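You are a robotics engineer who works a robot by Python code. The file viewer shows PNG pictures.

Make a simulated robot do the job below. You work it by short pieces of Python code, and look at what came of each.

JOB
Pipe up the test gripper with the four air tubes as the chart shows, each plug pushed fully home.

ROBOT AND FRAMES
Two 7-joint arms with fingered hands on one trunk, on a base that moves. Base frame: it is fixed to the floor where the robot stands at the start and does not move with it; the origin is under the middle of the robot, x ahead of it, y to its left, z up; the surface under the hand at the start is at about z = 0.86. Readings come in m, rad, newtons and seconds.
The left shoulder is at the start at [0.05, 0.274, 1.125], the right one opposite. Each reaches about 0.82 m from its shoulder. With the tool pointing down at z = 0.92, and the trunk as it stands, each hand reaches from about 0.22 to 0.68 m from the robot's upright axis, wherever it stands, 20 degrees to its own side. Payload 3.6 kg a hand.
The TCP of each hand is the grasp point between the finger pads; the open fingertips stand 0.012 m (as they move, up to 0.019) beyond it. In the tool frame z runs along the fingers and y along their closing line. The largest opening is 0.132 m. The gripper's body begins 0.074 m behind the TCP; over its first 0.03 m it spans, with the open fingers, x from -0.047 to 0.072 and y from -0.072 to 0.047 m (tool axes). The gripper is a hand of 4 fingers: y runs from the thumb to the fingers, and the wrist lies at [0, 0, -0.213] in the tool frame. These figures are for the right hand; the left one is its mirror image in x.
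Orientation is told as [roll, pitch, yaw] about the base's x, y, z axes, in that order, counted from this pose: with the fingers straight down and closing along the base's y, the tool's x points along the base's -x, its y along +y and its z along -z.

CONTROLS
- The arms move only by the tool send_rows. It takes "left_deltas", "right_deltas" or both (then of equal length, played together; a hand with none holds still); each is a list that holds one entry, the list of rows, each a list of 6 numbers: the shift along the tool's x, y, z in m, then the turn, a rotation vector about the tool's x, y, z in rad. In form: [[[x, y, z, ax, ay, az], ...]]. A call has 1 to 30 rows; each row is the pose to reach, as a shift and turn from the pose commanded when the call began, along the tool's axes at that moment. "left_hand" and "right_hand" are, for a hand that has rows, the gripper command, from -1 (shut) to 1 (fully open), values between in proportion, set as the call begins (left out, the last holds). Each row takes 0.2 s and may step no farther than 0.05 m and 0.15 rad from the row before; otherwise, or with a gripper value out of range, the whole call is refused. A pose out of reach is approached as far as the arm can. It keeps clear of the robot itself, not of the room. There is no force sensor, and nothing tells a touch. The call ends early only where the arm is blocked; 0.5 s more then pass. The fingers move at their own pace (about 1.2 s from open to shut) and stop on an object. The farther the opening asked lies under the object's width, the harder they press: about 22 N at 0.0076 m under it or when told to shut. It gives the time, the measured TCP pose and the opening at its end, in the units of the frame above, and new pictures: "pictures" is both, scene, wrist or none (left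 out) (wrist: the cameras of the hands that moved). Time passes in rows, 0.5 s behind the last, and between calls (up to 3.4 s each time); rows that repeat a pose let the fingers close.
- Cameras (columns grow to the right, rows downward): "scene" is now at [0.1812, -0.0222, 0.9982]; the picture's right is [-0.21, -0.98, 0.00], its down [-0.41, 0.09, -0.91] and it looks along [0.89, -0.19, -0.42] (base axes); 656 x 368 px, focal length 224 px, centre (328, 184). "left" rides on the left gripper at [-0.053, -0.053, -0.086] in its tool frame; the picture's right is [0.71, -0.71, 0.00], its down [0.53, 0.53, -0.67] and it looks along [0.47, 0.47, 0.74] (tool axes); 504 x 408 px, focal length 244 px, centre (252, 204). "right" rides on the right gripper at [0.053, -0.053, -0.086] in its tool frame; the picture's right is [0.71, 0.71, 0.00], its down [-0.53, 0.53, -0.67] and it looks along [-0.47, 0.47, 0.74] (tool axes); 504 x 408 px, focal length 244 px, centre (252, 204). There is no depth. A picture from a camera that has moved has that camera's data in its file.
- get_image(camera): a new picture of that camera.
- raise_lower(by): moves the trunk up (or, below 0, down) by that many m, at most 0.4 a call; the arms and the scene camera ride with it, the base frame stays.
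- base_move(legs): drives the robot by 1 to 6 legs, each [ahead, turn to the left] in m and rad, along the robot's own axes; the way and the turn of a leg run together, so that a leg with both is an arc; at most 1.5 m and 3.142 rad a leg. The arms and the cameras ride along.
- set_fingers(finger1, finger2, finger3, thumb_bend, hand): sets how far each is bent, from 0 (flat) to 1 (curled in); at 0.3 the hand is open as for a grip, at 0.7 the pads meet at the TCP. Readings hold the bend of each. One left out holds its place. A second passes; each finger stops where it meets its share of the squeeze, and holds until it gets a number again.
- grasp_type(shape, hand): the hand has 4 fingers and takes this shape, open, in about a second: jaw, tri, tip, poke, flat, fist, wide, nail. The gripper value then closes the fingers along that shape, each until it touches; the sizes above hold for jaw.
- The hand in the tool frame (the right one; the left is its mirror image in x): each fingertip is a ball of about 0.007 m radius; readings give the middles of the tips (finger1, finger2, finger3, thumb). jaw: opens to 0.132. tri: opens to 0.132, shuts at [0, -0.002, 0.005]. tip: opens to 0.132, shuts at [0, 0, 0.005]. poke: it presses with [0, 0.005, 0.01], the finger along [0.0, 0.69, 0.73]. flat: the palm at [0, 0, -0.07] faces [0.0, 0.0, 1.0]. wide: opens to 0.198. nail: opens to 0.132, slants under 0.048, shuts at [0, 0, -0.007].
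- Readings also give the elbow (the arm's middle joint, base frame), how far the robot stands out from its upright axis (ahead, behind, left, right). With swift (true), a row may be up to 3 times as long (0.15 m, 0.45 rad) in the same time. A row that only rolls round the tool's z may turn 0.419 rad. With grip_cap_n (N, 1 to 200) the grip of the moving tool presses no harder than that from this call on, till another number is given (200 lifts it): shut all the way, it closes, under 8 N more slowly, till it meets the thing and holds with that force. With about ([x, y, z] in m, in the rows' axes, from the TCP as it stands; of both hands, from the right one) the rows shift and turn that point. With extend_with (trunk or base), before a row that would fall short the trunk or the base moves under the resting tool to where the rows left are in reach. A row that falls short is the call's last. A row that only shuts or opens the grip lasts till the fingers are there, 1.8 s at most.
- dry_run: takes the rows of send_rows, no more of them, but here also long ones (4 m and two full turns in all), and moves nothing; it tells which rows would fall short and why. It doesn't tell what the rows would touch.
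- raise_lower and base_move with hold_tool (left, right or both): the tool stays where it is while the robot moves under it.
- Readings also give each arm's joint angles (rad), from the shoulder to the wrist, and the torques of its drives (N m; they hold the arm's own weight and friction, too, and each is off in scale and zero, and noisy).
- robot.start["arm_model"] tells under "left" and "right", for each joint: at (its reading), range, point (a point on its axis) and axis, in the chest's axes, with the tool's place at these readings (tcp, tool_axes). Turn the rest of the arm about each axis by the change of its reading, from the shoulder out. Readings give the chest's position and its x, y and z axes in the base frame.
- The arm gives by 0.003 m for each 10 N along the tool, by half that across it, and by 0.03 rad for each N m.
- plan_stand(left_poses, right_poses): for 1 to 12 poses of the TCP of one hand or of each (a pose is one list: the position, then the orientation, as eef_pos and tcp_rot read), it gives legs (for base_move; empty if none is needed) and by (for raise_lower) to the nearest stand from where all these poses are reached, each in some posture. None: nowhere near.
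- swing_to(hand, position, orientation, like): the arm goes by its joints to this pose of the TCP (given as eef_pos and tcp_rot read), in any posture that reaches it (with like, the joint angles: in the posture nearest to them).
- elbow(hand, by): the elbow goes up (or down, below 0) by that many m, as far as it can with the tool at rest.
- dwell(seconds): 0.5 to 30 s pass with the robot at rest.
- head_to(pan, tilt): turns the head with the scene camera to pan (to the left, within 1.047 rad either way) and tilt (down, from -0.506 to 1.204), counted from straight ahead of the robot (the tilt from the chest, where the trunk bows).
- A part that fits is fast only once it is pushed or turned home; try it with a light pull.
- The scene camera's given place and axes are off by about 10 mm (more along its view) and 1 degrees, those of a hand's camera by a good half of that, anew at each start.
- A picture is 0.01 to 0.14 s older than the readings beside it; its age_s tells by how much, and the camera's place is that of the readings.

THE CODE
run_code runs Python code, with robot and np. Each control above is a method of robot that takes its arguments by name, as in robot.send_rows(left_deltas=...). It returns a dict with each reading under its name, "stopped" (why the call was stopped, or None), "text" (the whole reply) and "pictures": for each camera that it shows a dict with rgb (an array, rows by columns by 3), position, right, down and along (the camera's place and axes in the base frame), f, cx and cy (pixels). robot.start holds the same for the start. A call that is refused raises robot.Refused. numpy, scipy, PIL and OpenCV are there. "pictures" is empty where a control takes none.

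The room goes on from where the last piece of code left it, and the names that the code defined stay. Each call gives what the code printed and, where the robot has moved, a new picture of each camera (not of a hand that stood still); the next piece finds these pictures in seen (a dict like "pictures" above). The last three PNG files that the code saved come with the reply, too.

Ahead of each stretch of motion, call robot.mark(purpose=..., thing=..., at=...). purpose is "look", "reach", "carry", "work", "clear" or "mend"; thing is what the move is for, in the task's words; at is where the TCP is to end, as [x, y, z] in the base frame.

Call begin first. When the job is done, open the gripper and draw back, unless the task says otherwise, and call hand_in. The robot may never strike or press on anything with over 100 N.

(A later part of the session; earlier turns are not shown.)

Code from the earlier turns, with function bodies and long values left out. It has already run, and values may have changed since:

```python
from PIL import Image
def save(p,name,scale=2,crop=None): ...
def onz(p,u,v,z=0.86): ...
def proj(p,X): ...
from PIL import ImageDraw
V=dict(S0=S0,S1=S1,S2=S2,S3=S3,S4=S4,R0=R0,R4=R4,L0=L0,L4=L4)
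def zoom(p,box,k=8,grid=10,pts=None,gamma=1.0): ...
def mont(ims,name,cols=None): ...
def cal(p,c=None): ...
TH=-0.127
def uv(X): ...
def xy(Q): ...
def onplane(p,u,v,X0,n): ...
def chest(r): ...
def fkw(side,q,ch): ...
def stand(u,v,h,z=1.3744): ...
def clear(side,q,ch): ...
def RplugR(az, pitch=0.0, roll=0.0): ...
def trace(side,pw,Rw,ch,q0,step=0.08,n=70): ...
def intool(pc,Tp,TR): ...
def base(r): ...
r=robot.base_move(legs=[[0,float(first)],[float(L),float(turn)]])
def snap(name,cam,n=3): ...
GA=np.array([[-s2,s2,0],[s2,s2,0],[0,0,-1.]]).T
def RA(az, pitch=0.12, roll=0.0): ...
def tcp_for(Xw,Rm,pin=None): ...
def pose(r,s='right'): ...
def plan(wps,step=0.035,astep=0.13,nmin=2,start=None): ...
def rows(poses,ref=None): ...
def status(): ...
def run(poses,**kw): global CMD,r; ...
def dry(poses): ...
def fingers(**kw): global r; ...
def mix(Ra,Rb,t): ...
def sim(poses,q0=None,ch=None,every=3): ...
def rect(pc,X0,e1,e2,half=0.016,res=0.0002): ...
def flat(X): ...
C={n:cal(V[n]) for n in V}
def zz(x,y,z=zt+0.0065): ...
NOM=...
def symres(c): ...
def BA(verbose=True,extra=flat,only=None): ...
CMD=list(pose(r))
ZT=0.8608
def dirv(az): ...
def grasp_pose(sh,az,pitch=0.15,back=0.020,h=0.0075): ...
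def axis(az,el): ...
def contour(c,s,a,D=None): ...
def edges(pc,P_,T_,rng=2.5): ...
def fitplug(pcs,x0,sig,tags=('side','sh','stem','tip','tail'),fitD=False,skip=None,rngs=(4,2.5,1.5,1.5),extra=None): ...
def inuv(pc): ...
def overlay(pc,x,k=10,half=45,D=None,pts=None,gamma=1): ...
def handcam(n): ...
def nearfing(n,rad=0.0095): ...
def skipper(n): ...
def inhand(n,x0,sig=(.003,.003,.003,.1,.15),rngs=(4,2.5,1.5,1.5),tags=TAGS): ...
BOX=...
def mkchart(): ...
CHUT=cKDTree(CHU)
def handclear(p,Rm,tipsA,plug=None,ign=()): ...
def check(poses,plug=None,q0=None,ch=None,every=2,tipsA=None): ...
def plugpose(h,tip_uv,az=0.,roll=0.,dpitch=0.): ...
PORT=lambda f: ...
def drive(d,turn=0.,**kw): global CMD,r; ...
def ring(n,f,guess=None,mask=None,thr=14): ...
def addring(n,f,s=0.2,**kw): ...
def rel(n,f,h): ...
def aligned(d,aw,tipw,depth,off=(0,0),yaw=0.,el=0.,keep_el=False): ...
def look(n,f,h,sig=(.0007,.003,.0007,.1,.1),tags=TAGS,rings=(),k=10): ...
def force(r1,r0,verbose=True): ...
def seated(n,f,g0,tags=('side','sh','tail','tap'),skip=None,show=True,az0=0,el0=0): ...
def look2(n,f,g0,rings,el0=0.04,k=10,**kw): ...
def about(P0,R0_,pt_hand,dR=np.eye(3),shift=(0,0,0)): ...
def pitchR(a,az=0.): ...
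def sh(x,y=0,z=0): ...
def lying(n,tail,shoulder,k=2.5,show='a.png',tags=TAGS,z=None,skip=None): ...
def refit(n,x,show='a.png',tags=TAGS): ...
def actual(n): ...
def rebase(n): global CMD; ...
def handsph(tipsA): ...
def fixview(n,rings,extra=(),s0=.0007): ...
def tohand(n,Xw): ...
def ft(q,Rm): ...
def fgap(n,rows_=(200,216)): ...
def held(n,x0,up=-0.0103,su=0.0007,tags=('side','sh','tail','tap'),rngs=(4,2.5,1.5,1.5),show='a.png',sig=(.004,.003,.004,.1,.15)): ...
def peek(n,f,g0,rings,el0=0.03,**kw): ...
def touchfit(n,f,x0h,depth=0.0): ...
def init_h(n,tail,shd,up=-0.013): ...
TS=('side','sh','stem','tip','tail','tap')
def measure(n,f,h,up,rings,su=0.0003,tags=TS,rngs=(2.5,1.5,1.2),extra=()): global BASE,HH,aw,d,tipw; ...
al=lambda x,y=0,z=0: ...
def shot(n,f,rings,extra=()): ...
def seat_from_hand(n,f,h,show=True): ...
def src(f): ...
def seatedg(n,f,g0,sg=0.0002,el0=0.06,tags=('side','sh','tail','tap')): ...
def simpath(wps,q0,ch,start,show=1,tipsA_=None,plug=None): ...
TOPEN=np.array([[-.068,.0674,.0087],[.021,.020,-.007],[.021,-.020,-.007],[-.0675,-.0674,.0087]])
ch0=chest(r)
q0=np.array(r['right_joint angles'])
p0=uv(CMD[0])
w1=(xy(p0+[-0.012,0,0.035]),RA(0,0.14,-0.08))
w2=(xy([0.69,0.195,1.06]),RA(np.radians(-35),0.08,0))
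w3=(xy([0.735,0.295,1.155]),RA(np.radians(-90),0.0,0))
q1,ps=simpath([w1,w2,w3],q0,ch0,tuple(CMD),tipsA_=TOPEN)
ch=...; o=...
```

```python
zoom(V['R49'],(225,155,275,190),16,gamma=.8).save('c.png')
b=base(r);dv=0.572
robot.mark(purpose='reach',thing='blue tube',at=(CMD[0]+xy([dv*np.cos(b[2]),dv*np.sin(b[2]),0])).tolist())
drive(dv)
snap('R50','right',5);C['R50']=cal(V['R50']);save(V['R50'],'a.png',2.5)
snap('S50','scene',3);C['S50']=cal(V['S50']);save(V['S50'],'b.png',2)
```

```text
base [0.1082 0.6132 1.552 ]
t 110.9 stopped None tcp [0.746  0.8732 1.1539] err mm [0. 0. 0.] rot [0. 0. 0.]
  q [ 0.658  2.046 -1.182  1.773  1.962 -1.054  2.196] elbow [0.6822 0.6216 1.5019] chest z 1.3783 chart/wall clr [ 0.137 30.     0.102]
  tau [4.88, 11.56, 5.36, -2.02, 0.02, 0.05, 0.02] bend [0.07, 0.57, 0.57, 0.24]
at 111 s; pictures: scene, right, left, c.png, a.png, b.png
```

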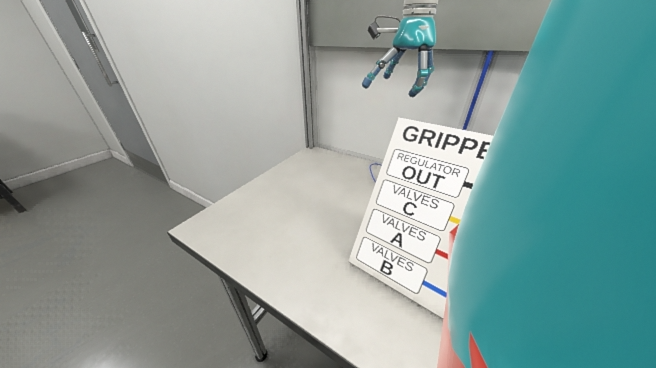

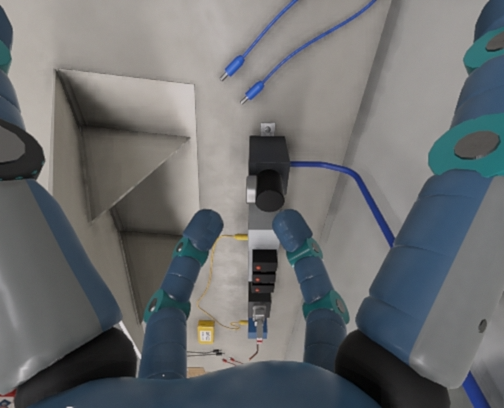

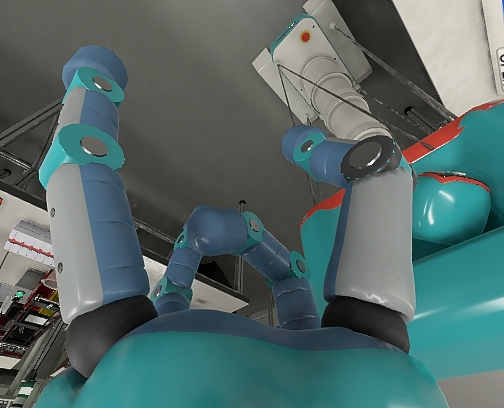

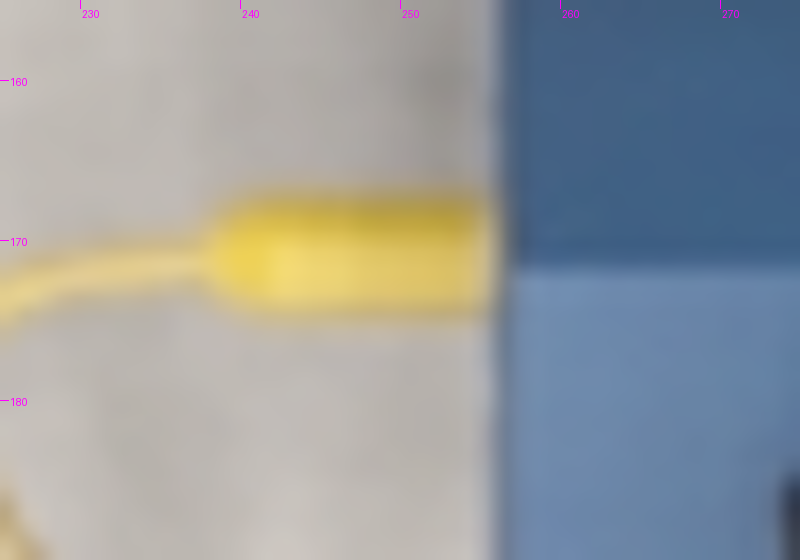

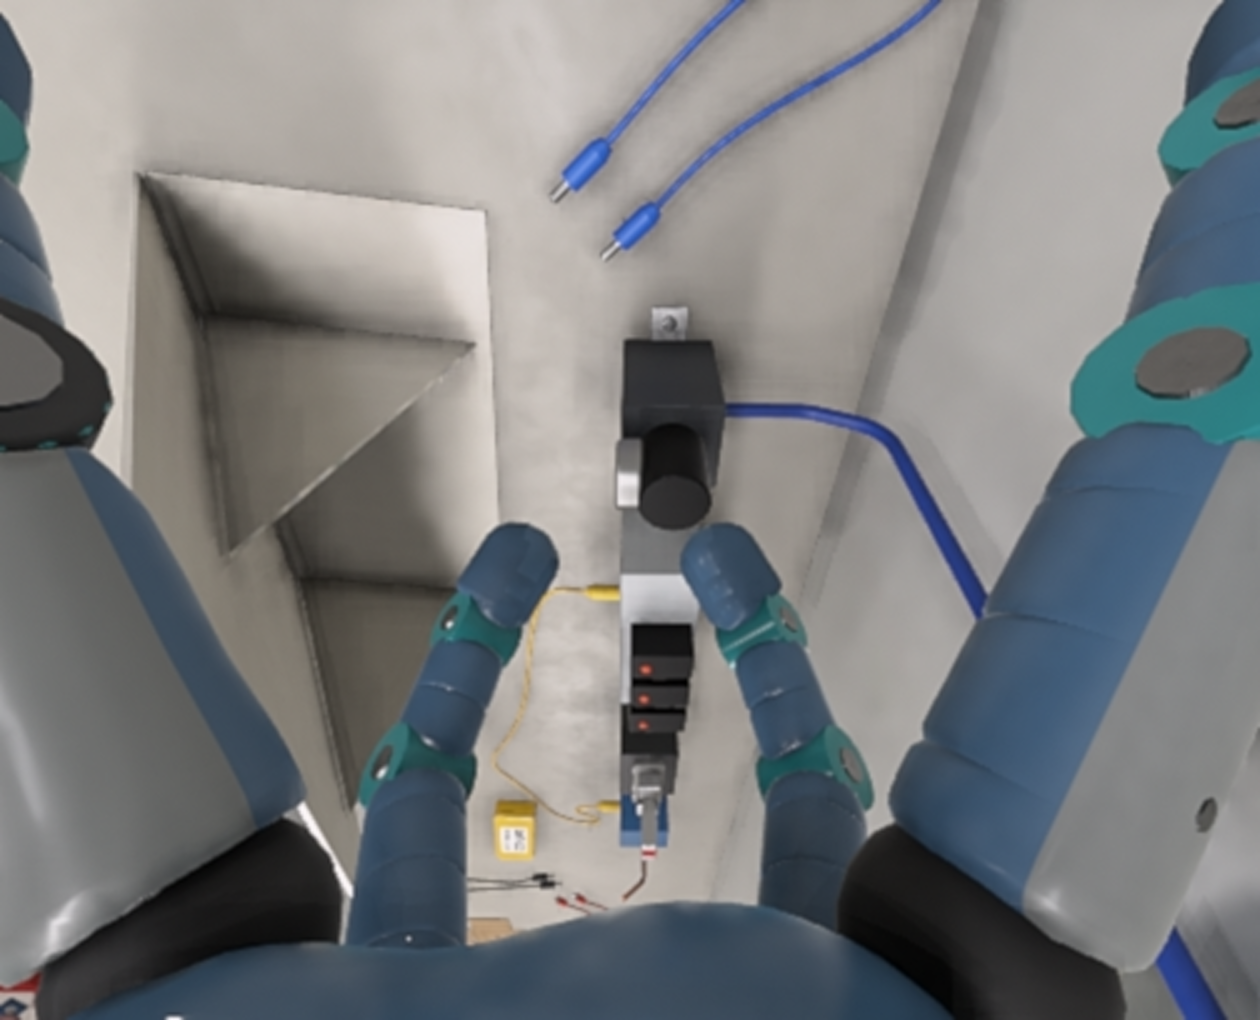

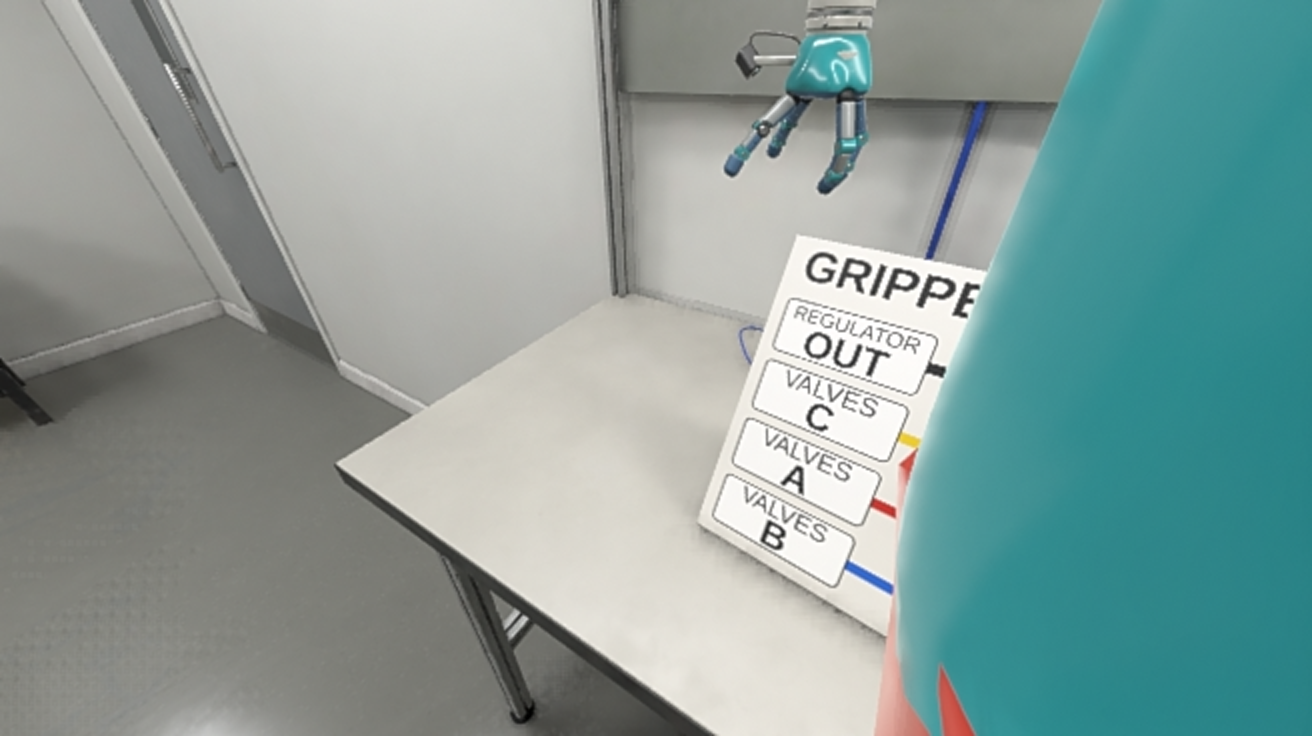

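```python
snap('R50','right',5);C['R50']=cal(V['R50']);pc=inuv(C['R50'])
xb1=lying('R50',(655,207),(620,245),show='a.png',skip=None)
xb2=lying('R50',(604,144),(569,183),show='b.png')
k=2.5
for nm,p,z in[('regFL',(625,341),ZT),('regBL',(712,341),ZT),('flange',(652,308),ZT+.003),('flange2',(687,308),ZT+.003),('chB',(486,210),ZT+.003),('chF',(145,173),ZT+.003),('gus',(474,344),ZT+.003),('chB2',(499,520),ZT+.003),('tube1',(940,0),ZT+.002),('tube2',(742,0),ZT+.002),('wall',(980,0),ZT)]:
    print(nm,np.round(onz(pc,p[0]/k,p[1]/k,z),4))
for nm,p in[('regtopFL',(624,405)),('regtopFR',(622,483)),('gaugeTop',(628,440))]:
    print(nm,np.round(onplane(pc,p[0]/k,p[1]/k,np.array([0,0.762,0]),np.array([0,1,0])),4))
zoom(V['R50'],(230,115,310,240),9,gamma=.5).save('c.png')
```

```text
plug shoulder [0.7416 0.8271 0.8671] az -136.9 el 0.3 rms 0.29 picked len 28.7
plug shoulder [0.7136 0.8583 0.8671] az -138.0 el 0.6 rms 0.31 picked len 27.3
regFL [0.7445 0.762  0.8608]
regBL [0.802  0.763  0.8608]
flange [0.7615 0.7861 0.8638]
flange2 [0.7836 0.7865 0.8638]
chB [0.6645 0.8422 0.8638]
chF [0.4779 0.8584 0.8638]
gus [0.6447 0.7595 0.8638]
chB2 [0.6409 0.6021 0.8638]
tube1 [0.8913 0.9372 0.8628]
tube2 [0.7984 0.936  0.8628]
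wall [0.9108 0.9374 0.8608]
regtopFL [0.7453 0.762  0.9404]
regtopFR [0.7457 0.762  1.0105]
gaugeTop [0.748  0.762  0.9747]
at 111 s; pictures: a.png, b.png, c.png
```

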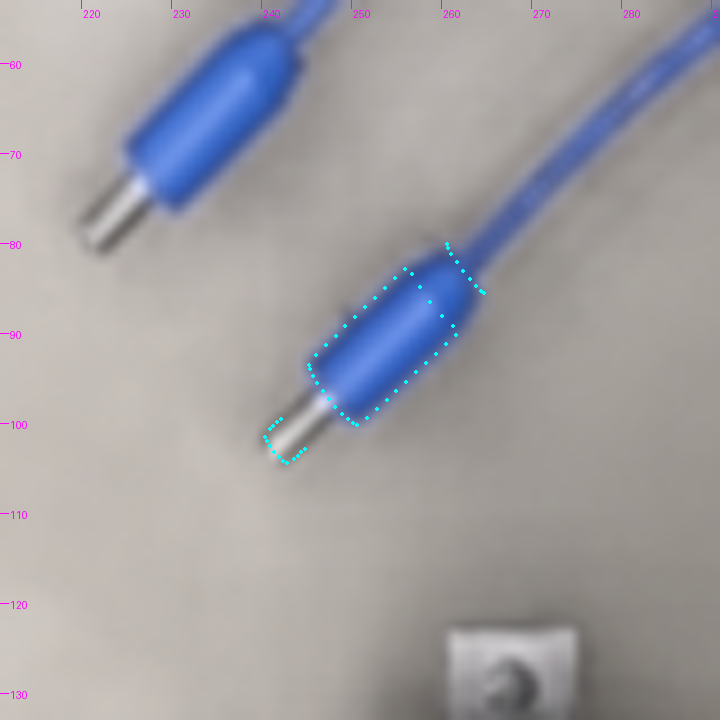

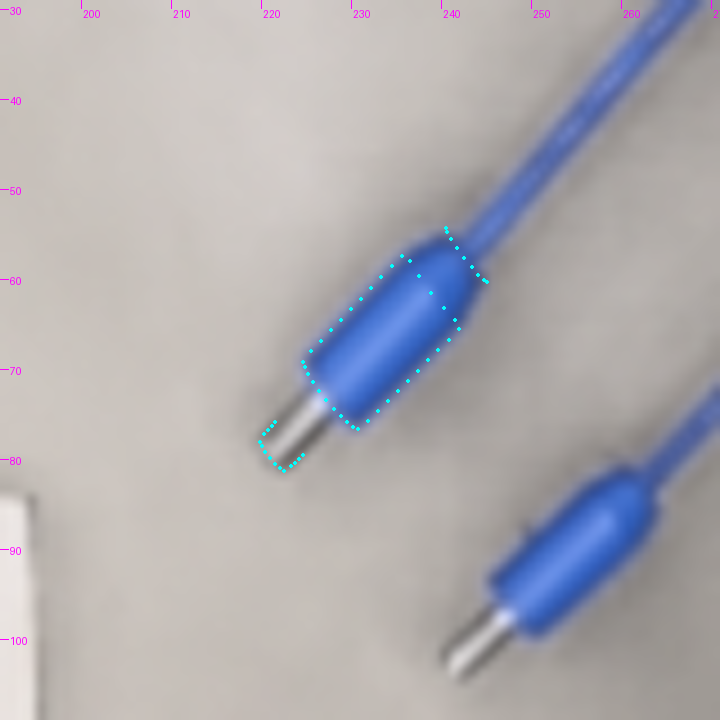

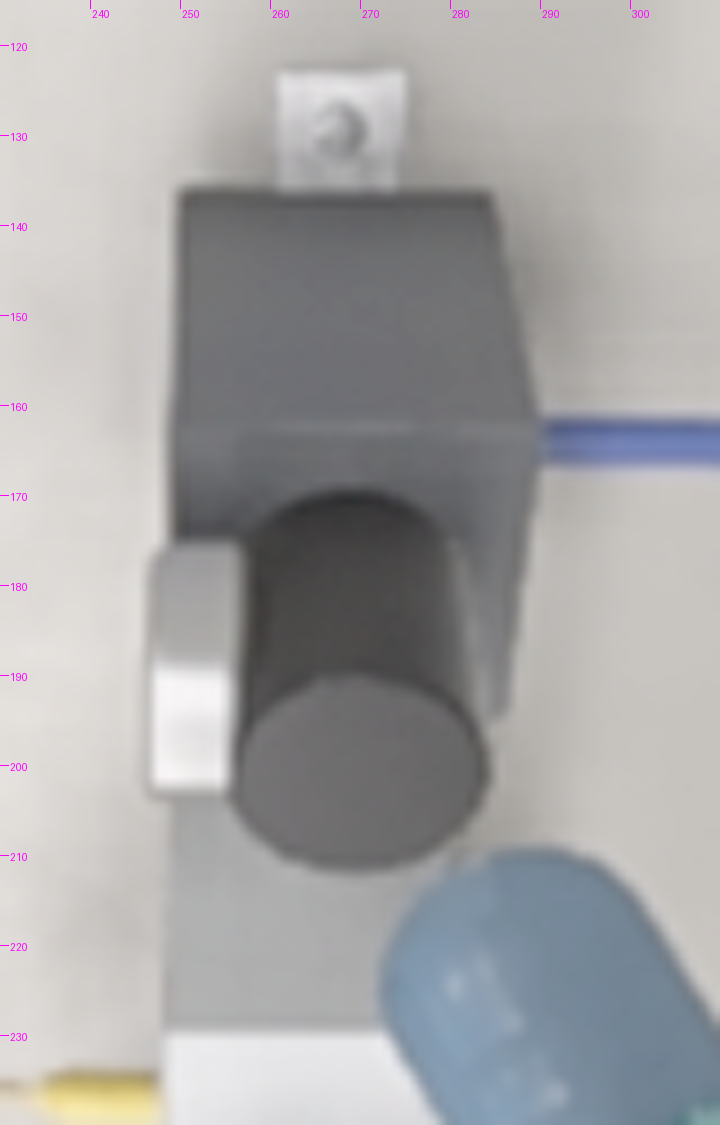

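```python
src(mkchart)
I=Image.fromarray(V['R50']['rgb']).resize((1260,1020),Image.BICUBIC);d_=ImageDraw.Draw(I)
P_=CHUT.data[::5];px=proj(pc,P_)*2.5
for q in px: d_.point(tuple(q),fill=(255,0,0))
I.save('a.png')
# knob top: circle radius from picture
for z in (0.98,0.99,1.0,1.01): print(z,np.round(onz(pc,255.5,200.8,z),4),np.round(onz(pc,284.3,200.8,z),4))
for z in (0.97,0.98,0.99): print('gauge',z,np.round(onz(pc,246.7,196,z),4),np.round(onz(pc,255.5,196,z),4))
print(onz(pc,285.5,194.5,0.9404),onz(pc,289.8,162.7,0.9404))
```

```text
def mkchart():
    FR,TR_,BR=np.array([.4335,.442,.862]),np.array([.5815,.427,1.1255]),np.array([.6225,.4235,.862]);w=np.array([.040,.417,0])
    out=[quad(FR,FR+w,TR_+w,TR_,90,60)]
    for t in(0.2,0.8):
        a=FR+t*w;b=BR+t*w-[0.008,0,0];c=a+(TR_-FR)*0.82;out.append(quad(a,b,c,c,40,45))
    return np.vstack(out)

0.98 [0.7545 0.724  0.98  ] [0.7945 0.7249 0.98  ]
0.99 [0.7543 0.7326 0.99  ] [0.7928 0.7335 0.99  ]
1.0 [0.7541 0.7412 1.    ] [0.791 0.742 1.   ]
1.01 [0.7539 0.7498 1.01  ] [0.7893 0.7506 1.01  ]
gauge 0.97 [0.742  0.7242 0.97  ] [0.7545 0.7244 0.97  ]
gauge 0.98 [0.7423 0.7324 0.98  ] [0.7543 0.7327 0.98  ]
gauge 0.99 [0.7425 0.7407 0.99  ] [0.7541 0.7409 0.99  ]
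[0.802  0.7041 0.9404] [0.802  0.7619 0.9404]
at 111 s; pictures: a.png
```

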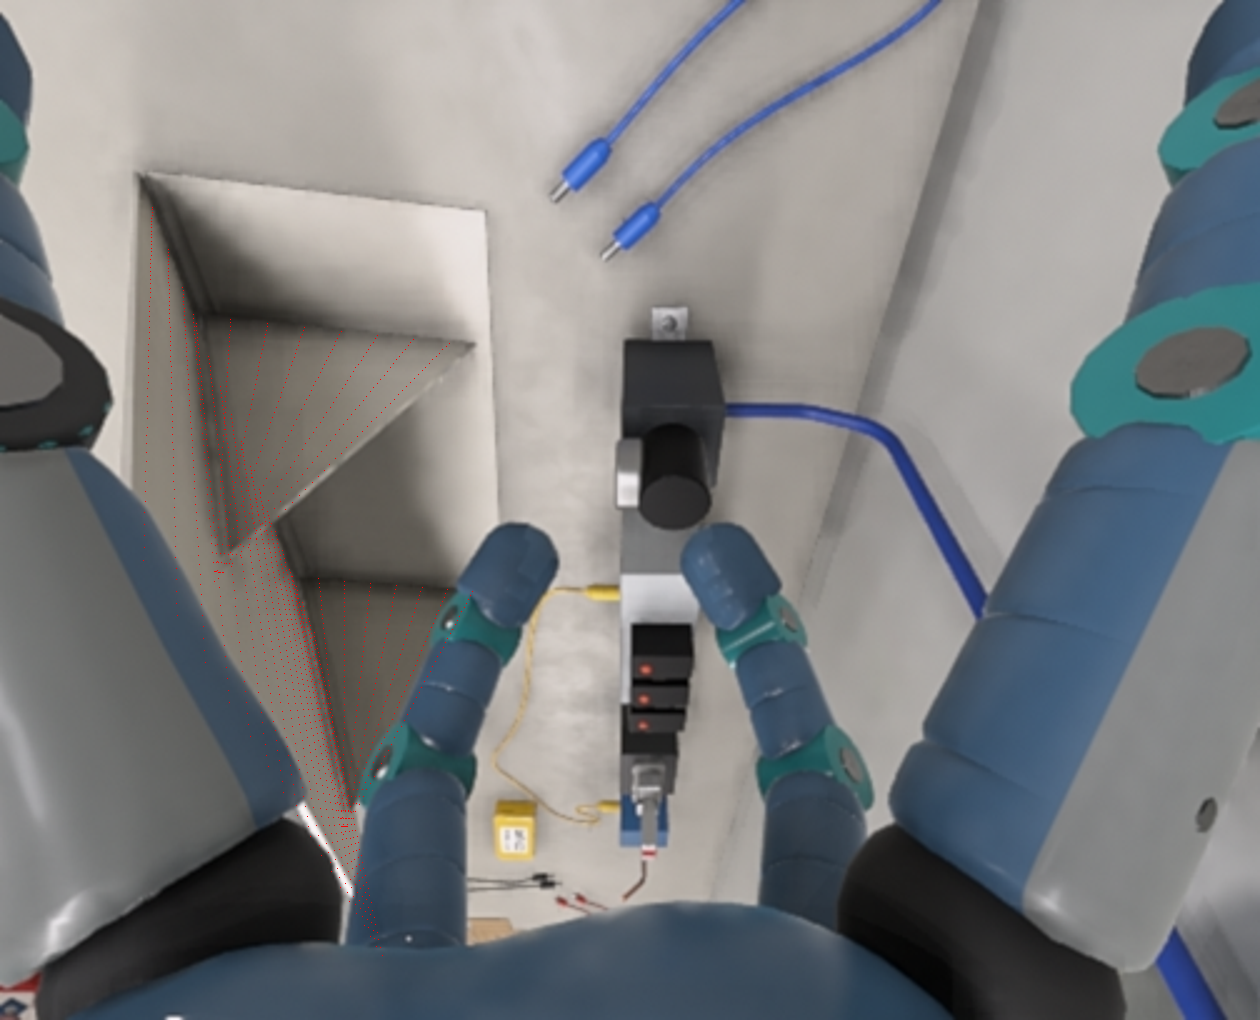

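```python
BOX['reg']=([0.7423,0.702,0.86],[0.803,0.764,0.945]);BOX['knob']=([0.7395,0.712,0.945],[0.794,0.754,0.992]);BOX['regfl']=([0.758,0.762,0.86],[0.785,0.788,0.8675]);BOX['regfl2']=([0.758,0.678,0.86],[0.785,0.704,0.8675])
BOX['hose']=([0.80,0.725,0.86],[0.93,0.741,0.93]);BOX['hose2']=([0.86,0.725,0.86],[0.93,0.741,1.25])
TCL=np.array([[-.068,.0674,.0087],[.0101,.0105,-.007],[.011,-.011,-.007],[-.0675,-.0674,.0087]])
h0=np.array([0.029,0,-0.0147,0,-0.07])
res=[]
for az in (-120,-90,-70,-45,-20,0):
  for z in (0.96,0.98,1.0,1.015,1.03,1.05):
    best=(-99,)
    for u in np.arange(0.68,0.80,0.008):
        m=min(handclear(xy([u,v,z]),RA(np.radians(az),0.03),TCL,h0)[0] for v in np.arange(0.52,0.87,0.02))
        best=max(best,(m[0],round(u,3),m[1],m[2]))
    print(az,z,best)
g=grasp_pose(xb1[:2],xb1[3],0.14,0.020,0.0072)
print(handclear(*g,TOPEN))
```

```text
-120 0.96 (-4.8, np.float64(0.72), 'knob', 'f0')
-120 0.98 (4.5, np.float64(0.72), 'knob', 'f1')
-120 1.0 (10.5, np.float64(0.712), 'knob', 'f0')
-120 1.015 (22.3, np.float64(0.704), 'knob', 'f0')
-120 1.03 (37.0, np.float64(0.704), 'knob', 'f1')
-120 1.05 (46.3, np.float64(0.712), 'chart', 'palm')
-90 0.96 (-15.4, np.float64(0.68), 'knob', 'f0')
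-90 0.98 (-11.2, np.float64(0.728), 'knob', 'f1')
-90 1.0 (7.2, np.float64(0.712), 'knob', 'f0')
-90 1.015 (22.2, np.float64(0.704), 'knob', 'f0')
-90 1.03 (30.0, np.float64(0.704), 'chart', 'f3')
-90 1.05 (42.2, np.float64(0.72), 'knob', 'plug')
-70 0.96 (-5.0, np.float64(0.68), 'chart', 'f3')
-70 0.98 (-4.6, np.float64(0.68), 'chart', 'f3')
-70 1.0 (6.1, np.float64(0.712), 'knob', 'f1')
-70 1.015 (13.5, np.float64(0.712), 'knob', 'plug')
-70 1.03 (20.5, np.float64(0.72), 'knob', 'plug')
-70 1.05 (38.2, np.float64(0.728), 'knob', 'plug')
-45 0.96 (-6.1, np.float64(0.688), 'chart', 'f3')
-45 0.98 (-3.6, np.float64(0.712), 'knob', 'f1')
-45 1.0 (-3.4, np.float64(0.712), 'knob', 'plug')
-45 1.015 (6.5, np.float64(0.792), 'knob', 'plug')
-45 1.03 (19.8, np.float64(0.792), 'knob', 'plug')
-45 1.05 (38.1, np.float64(0.776), 'knob', 'plug')
-20 0.96 (-5.8, np.float64(0.704), 'chart', 'f3')
-20 0.98 (-4.5, np.float64(0.704), 'knob', 'plug')
-20 1.0 (-2.6, np.float64(0.792), 'knob', 'f2')
-20 1.015 (8.8, np.float64(0.792), 'knob', 'plug')
-20 1.03 (21.0, np.float64(0.792), 'knob', 'plug')
-20 1.05 (38.4, np.float64(0.776), 'knob', 'plug')
0 0.96 (1.1, np.float64(0.696), 'knob', 'plug')
0 0.98 (1.1, np.float64(0.696), 'knob', 'plug')
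0 1.0 (0.9, np.float64(0.792), 'knob', 'f1')
0 1.015 (9.5, np.float64(0.792), 'knob', 'plug')
0 1.03 (21.4, np.float64(0.792), 'knob', 'plug')
0 1.05 (38.5, np.float64(0.776), 'knob', 'plug')
[(-1.1, 'table', 'f1'), (22.9, 'regfl', 'f1'), (31.5, 'reg', 'k1')]
at 111 s; pictures: none, as the robot has not moved
```

```python
g=grasp_pose(xb1[:2],xb1[3],0.14,0.020,0.0072)
hov=(g[0]+[0,0,0.025],g[1])
ps=plan([(g[0]+xy([-0.004,0.008,0.12]),RA(xb1[3]+0.2,0.10)),hov],step=0.04)
check(ps)
dry(ps)
robot.mark(purpose='reach',thing='blue tube plug',at=g[0].tolist())
run(ps)
snap('R51','right',5);C['R51']=cal(V['R51'])
x1=refit('R51',xb1)
```

```text
0  [ 0.64  2.01 -1.2   1.75  1.94 -1.03  2.27] [0.69 0.63 1.49] arm 125(30) [(87.8, 'rail', 'f0'), (92.9, 'chart', 'f2')]
2  [ 0.58  1.89 -1.25  1.67  1.92 -0.96  2.48] [0.7  0.65 1.46] arm 102(30) [(78.2, 'wall', 'f0'), (82.6, 'chart', 'k2')]
4  [ 0.53  1.75 -1.3   1.53  1.91 -0.89  2.66] [0.7  0.67 1.42] arm 99(30) [(64.3, 'wall', 'f0'), (74.6, 'knob', 'f1')]
6  [ 0.48  1.57 -1.34  1.35  1.95 -0.84  2.75] [0.7  0.69 1.37] arm 117(29) [(46.4, 'knob', 'k1'), (50.7, 'reg', 'f1')]
8  [ 0.44  1.42 -1.35  1.15  2.01 -0.82  2.75] [0.69 0.7  1.32] arm 110(19) [(26.0, 'table', 'f2'), (32.0, 'reg', 'k1')]
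every row is in reach
right fingertips at the last pose, as now bent (base frame): [[0.962, 0.733, 0.896], [0.863, 0.72, 0.894], [0.84, 0.752, 0.894], [0.884, 0.842, 0.896]]
t 113.9 stopped None tcp [0.7653 0.8522 0.8953] err mm [-1.   2.  -0.8] rot [ 0.0014  0.0011 -0.0003]
  q [ 0.414  1.426 -1.306  1.164  1.988 -0.827  2.763] elbow [0.6975 0.6988 1.3213] chest z 1.376 chart/wall clr [ 0.11  19.     0.041]
  tau [6.97, 13.97, 4.23, -1.7, 0.14, -0.12, -0.01] bend [0.07, 0.57, 0.57, 0.24]
plug shoulder [0.7408 0.827  0.8671] az -137.6 el 0.8 rms 0.10 moved mm [-0.8 -0.2  0. ]
at 114 s; pictures: scene, right, a.png
```

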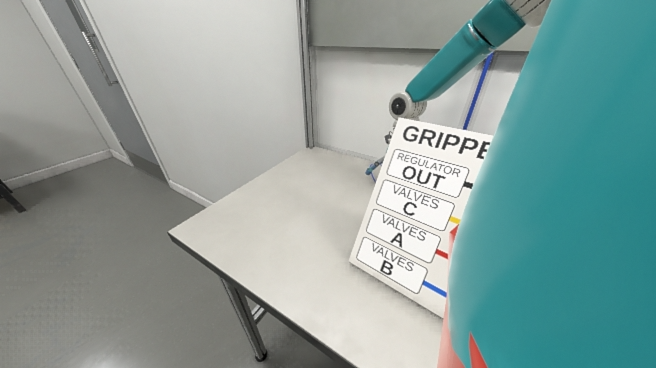

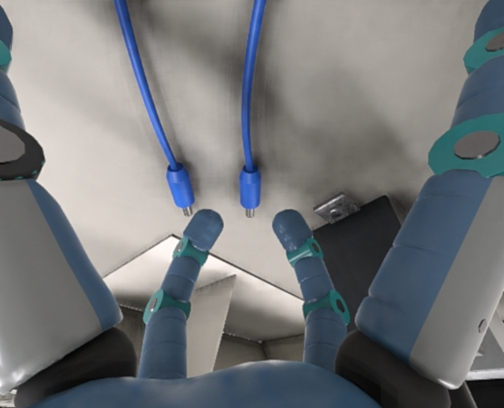

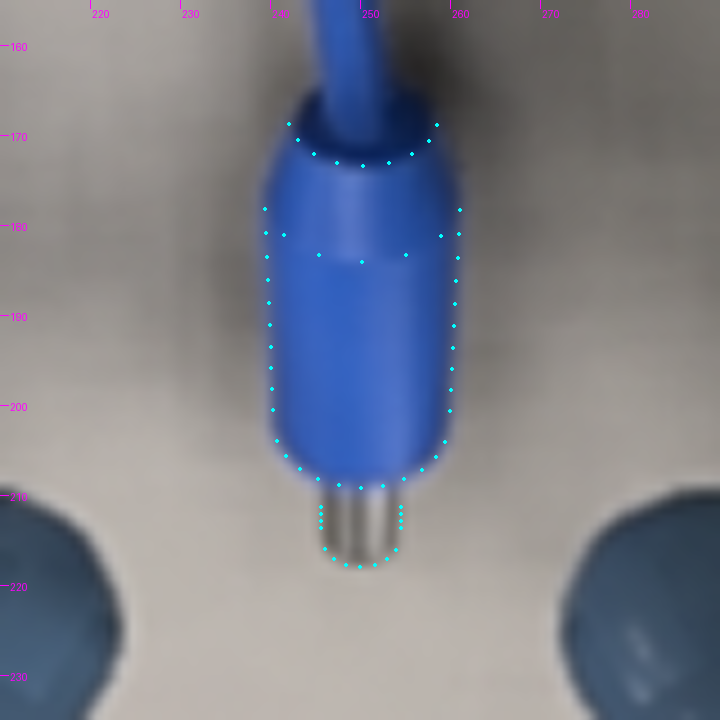

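```python
def camrebase(n):
    global CMD
    p,Rm=pose(V[n]['r']);p2=V[n]['position']-Rm@NOM['position'];print('reading vs camera mm',np.round(uv(p-p2)*1e3,1),'cmd vs camera',np.round(uv(CMD[0]-p2)*1e3,1))
    CMD=[p2,CMD[1]]
camrebase('R51')
g=grasp_pose(x1[:2],x1[3],0.14,0.0205,0.0072)
print(np.round(uv(g[0]-CMD[0])*1e3,1))
run(plan([g],step=0.012))
snap('R52','right',5);C['R52']=cal(V['R52'])
x2=refit('R52',x1)
Xh,_=tohand('R52',xy(x2[:3]));print('shoulder in hand',np.round(Xh*1e3,1),np.round(np.array(r['right_fingertips'])@GA*1e3,1).tolist())
```

```text
reading vs camera mm [ 0.4  1.7 -1.4] cmd vs camera [ 1.3 -0.3 -0.5]
[  1.2  -0.4 -25.5]
t 114.9 stopped None tcp [0.7681 0.8515 0.8711] err mm [ 2.   1.5 -0. ] rot [0.0024 0.0011 0.0036]
  q [ 0.417  1.337 -1.34   1.042  2.032 -0.81   2.702] elbow [0.6876 0.7085 1.2978] chest z 1.3787 chart/wall clr [ 0.102 17.     0.04 ]
  tau [5.79, 14.15, 3.74, -1.33, 0.01, -0.01, 0.01] bend [0.07, 0.57, 0.57, 0.24]
plug shoulder [0.7424 0.8284 0.8669] az -137.7 el 0.3 rms 0.12 moved mm [ 1.6  1.5 -0.2]
shoulder in hand [33.1 -0.3 -8.4] [[-68.0, 67.4, 8.7], [19.4, 19.9, -4.3], [20.0, -20.3, -4.7], [-67.5, -67.4, 8.7]]
at 115 s; pictures: scene, right, a.png
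```

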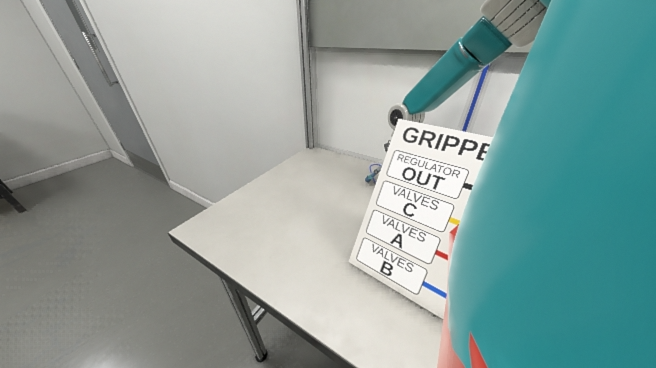

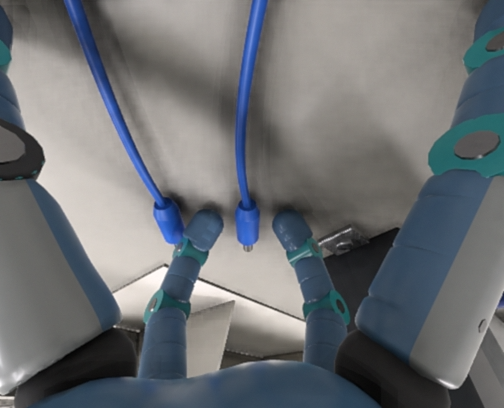

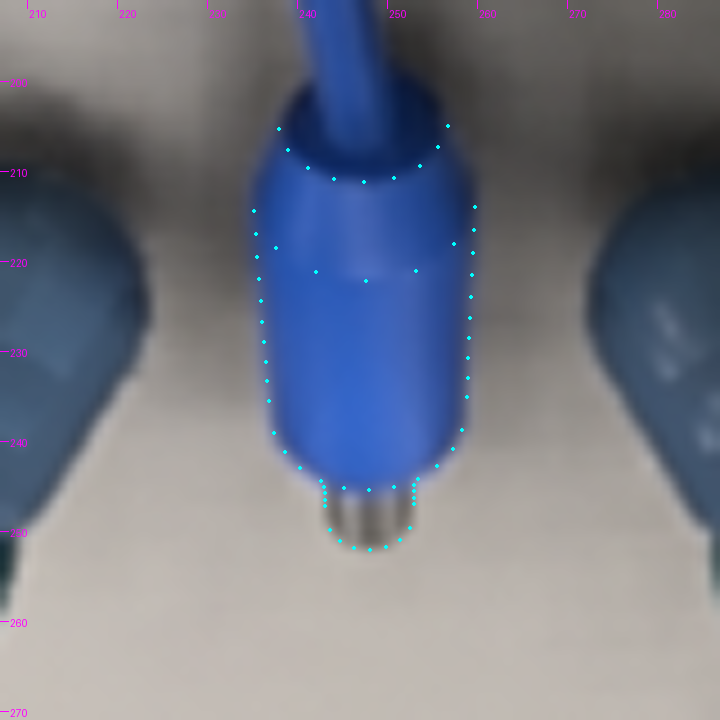

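```python
fingers(finger2=0.70,finger3=0.70)
snap('R53','right',5);C['R53']=cal(V['R53'])
x3=refit('R53',x2-np.r_[0.002*dirv(x2[3]),0,0])
Xh,_=tohand('R53',xy(x3[:3]));print('shoulder in hand',np.round(Xh*1e3,1));status()
```

```text
None [0.07, 0.59, 0.66, 0.24] tips(n,l,up) mm [[-68.0, 67.4, 8.7], [15.9, 15.1, -10.2], [8.8, -8.6, -6.8], [-67.5, -67.4, 8.7]]
plug shoulder [0.7446 0.829  0.8672] az -147.4 el 4.0 rms 0.33 moved mm [ 0.8 -0.7  0.2]
shoulder in hand [ 28.8  -0.3 -12.8]
t 116.1 stopped None tcp [0.7694 0.8495 0.8749] err mm [ 3.3 -0.6  3.8] rot [-0.0097 -0.0013  0.0018]
  q [ 0.422  1.347 -1.344  1.049  2.026 -0.822  2.712] elbow [0.6885 0.7087 1.3026] chest z 1.3797 chart/wall clr [ 0.104 17.     0.038]
  tau [6.4, 10.46, 3.44, -0.89, -0.03, 1.02, 0.04] bend [0.07, 0.59, 0.66, 0.24]
at 117 s; pictures: scene, right, a.png
```

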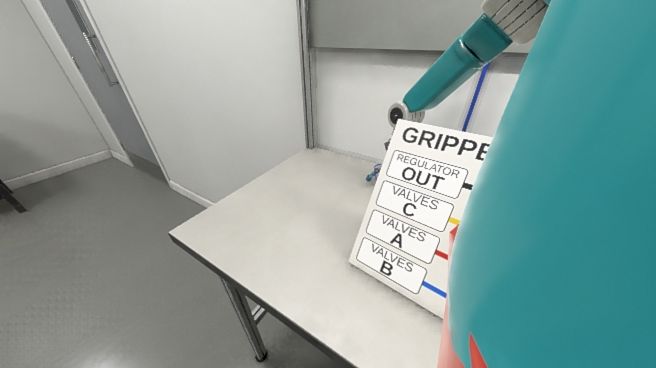

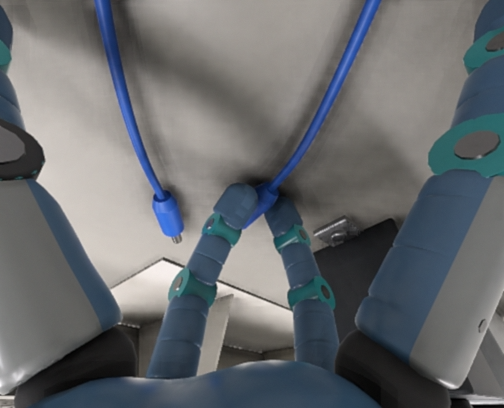

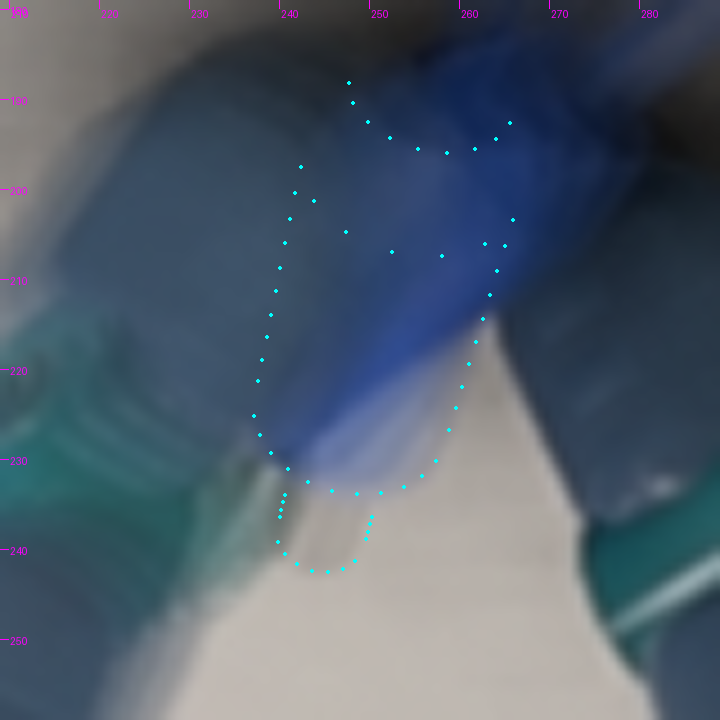

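```python
snap('R54','right',5);C['R54']=cal(V['R54'])
zoom(V['R54'],(195,160,315,270),8,gamma=.5).save('a.png')
print(V['R54']['r']['right_bend'])
import pprint
g_=robot.get_image(camera='right');print({k:v for k,v in g_.items() if k not in ('pictures',)})
```

```text
[0.07, 0.59, 0.66, 0.24]
{'stopped': None, 'text': 'taken', 'taken': ''}
at 118 s; pictures: a.png
```

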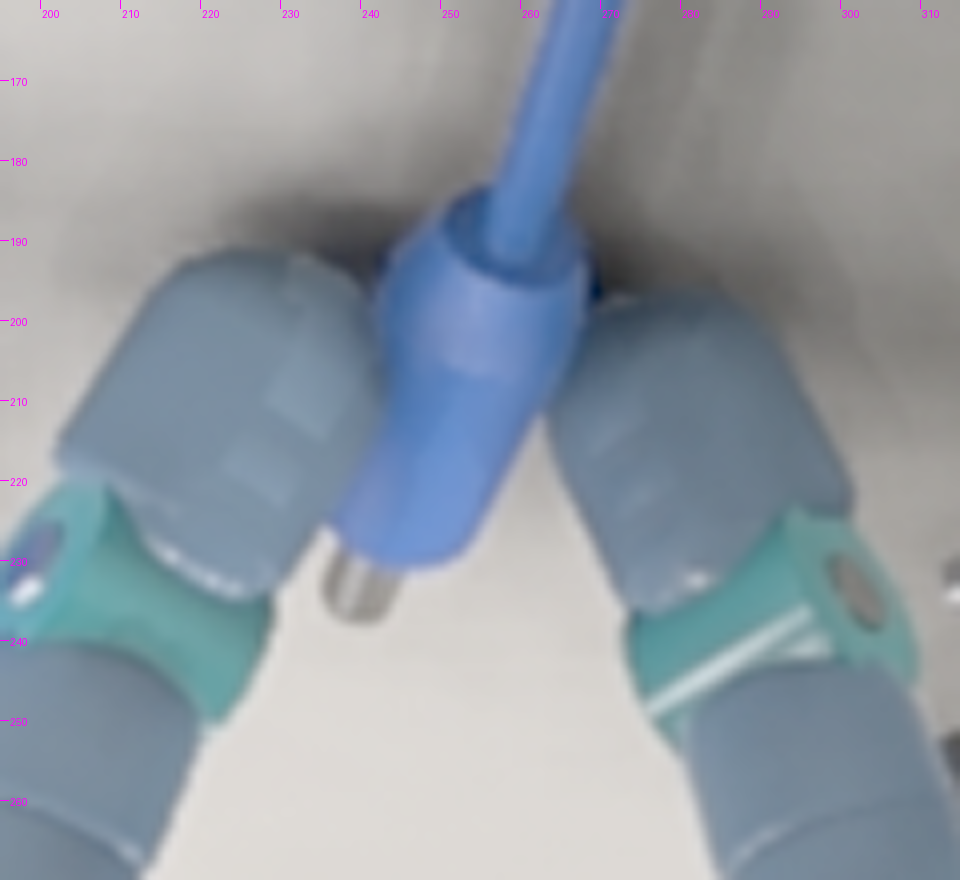

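```python
ims=[]
for i in range(3):
    snap('R54','right',1);ims.append(zoom(V['R54'],(200,165,310,260),5,gamma=.5))
C['R54']=cal(V['R54'])
mont(ims,'a.png')
h=init_h('R54',(257,195),(244.5,231),up=-0.012);h=held('R54',h,up=-0.012,su=0.002,tags=TS,show='b.png')
```

```text
R54 shoulder mm [ 27.4  -2.1 -14. ] yaw,el deg [-16.1  -7.7] tip [ 39.8  -5.6 -15.7] sd [1.4 0.1 1.3 0.6 0.7] rms 0.20 tips [[15.9, 15.1, -10.2], [8.8, -8.6, -6.8]]
at 118 s; pictures: a.png, b.png
```

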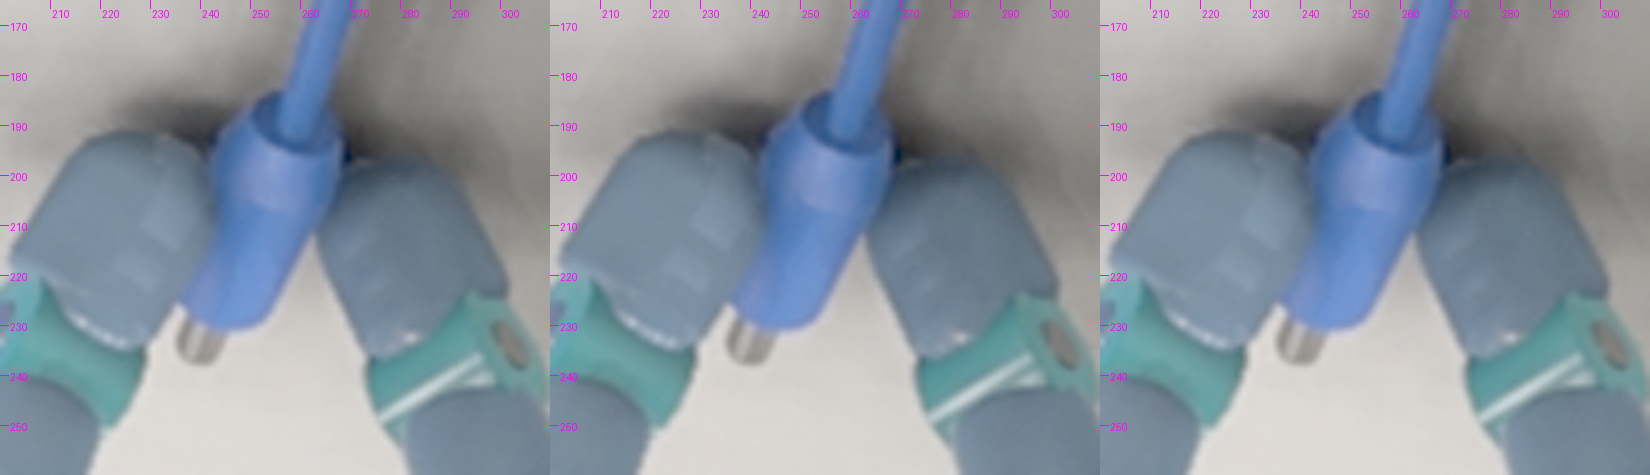

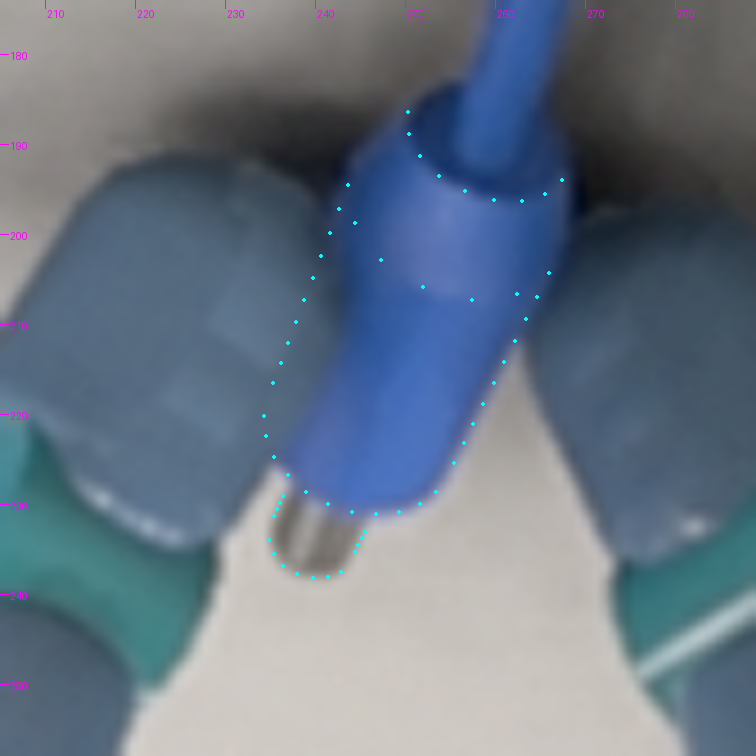

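```python
for n in V:
    if n[0]=='R' and 'right_fingertips' in V[n]['r']:
        rr=V[n]['r'];p,Rm=pose(rr);tp=np.array(rr['right_fingertips'])@GA
        W=uv(p+np.array(rr['right_fingertips'])@Rm.T)
        p2=V[n]['position']-Rm@NOM['position']
        if p[2]<0.93: print(n,rr['clock'],'z %.1f cam %.1f'%((p[2]-ZT)*1e3,(p2[2]-ZT)*1e3),rr['right_bend'][1:3],np.round(tp[1:3]*1e3,1).tolist(),'tip h',np.round((W[:,2]-ZT)*1e3,1),'pitch %.2f'%np.arcsin((Rm@GA)[2,0]),'roll %.2f'%np.arcsin((Rm@GA)[2,1]))
```

```text
Traceback (most recent call last):
  File "code109", line 2, in <module>
    if n[0]=='R' and 'right_fingertips' in V[n]['r']:
                                           ~~~~^^^^^
KeyError: 'r'
at 118 s; pictures: none, as the robot has not moved
```

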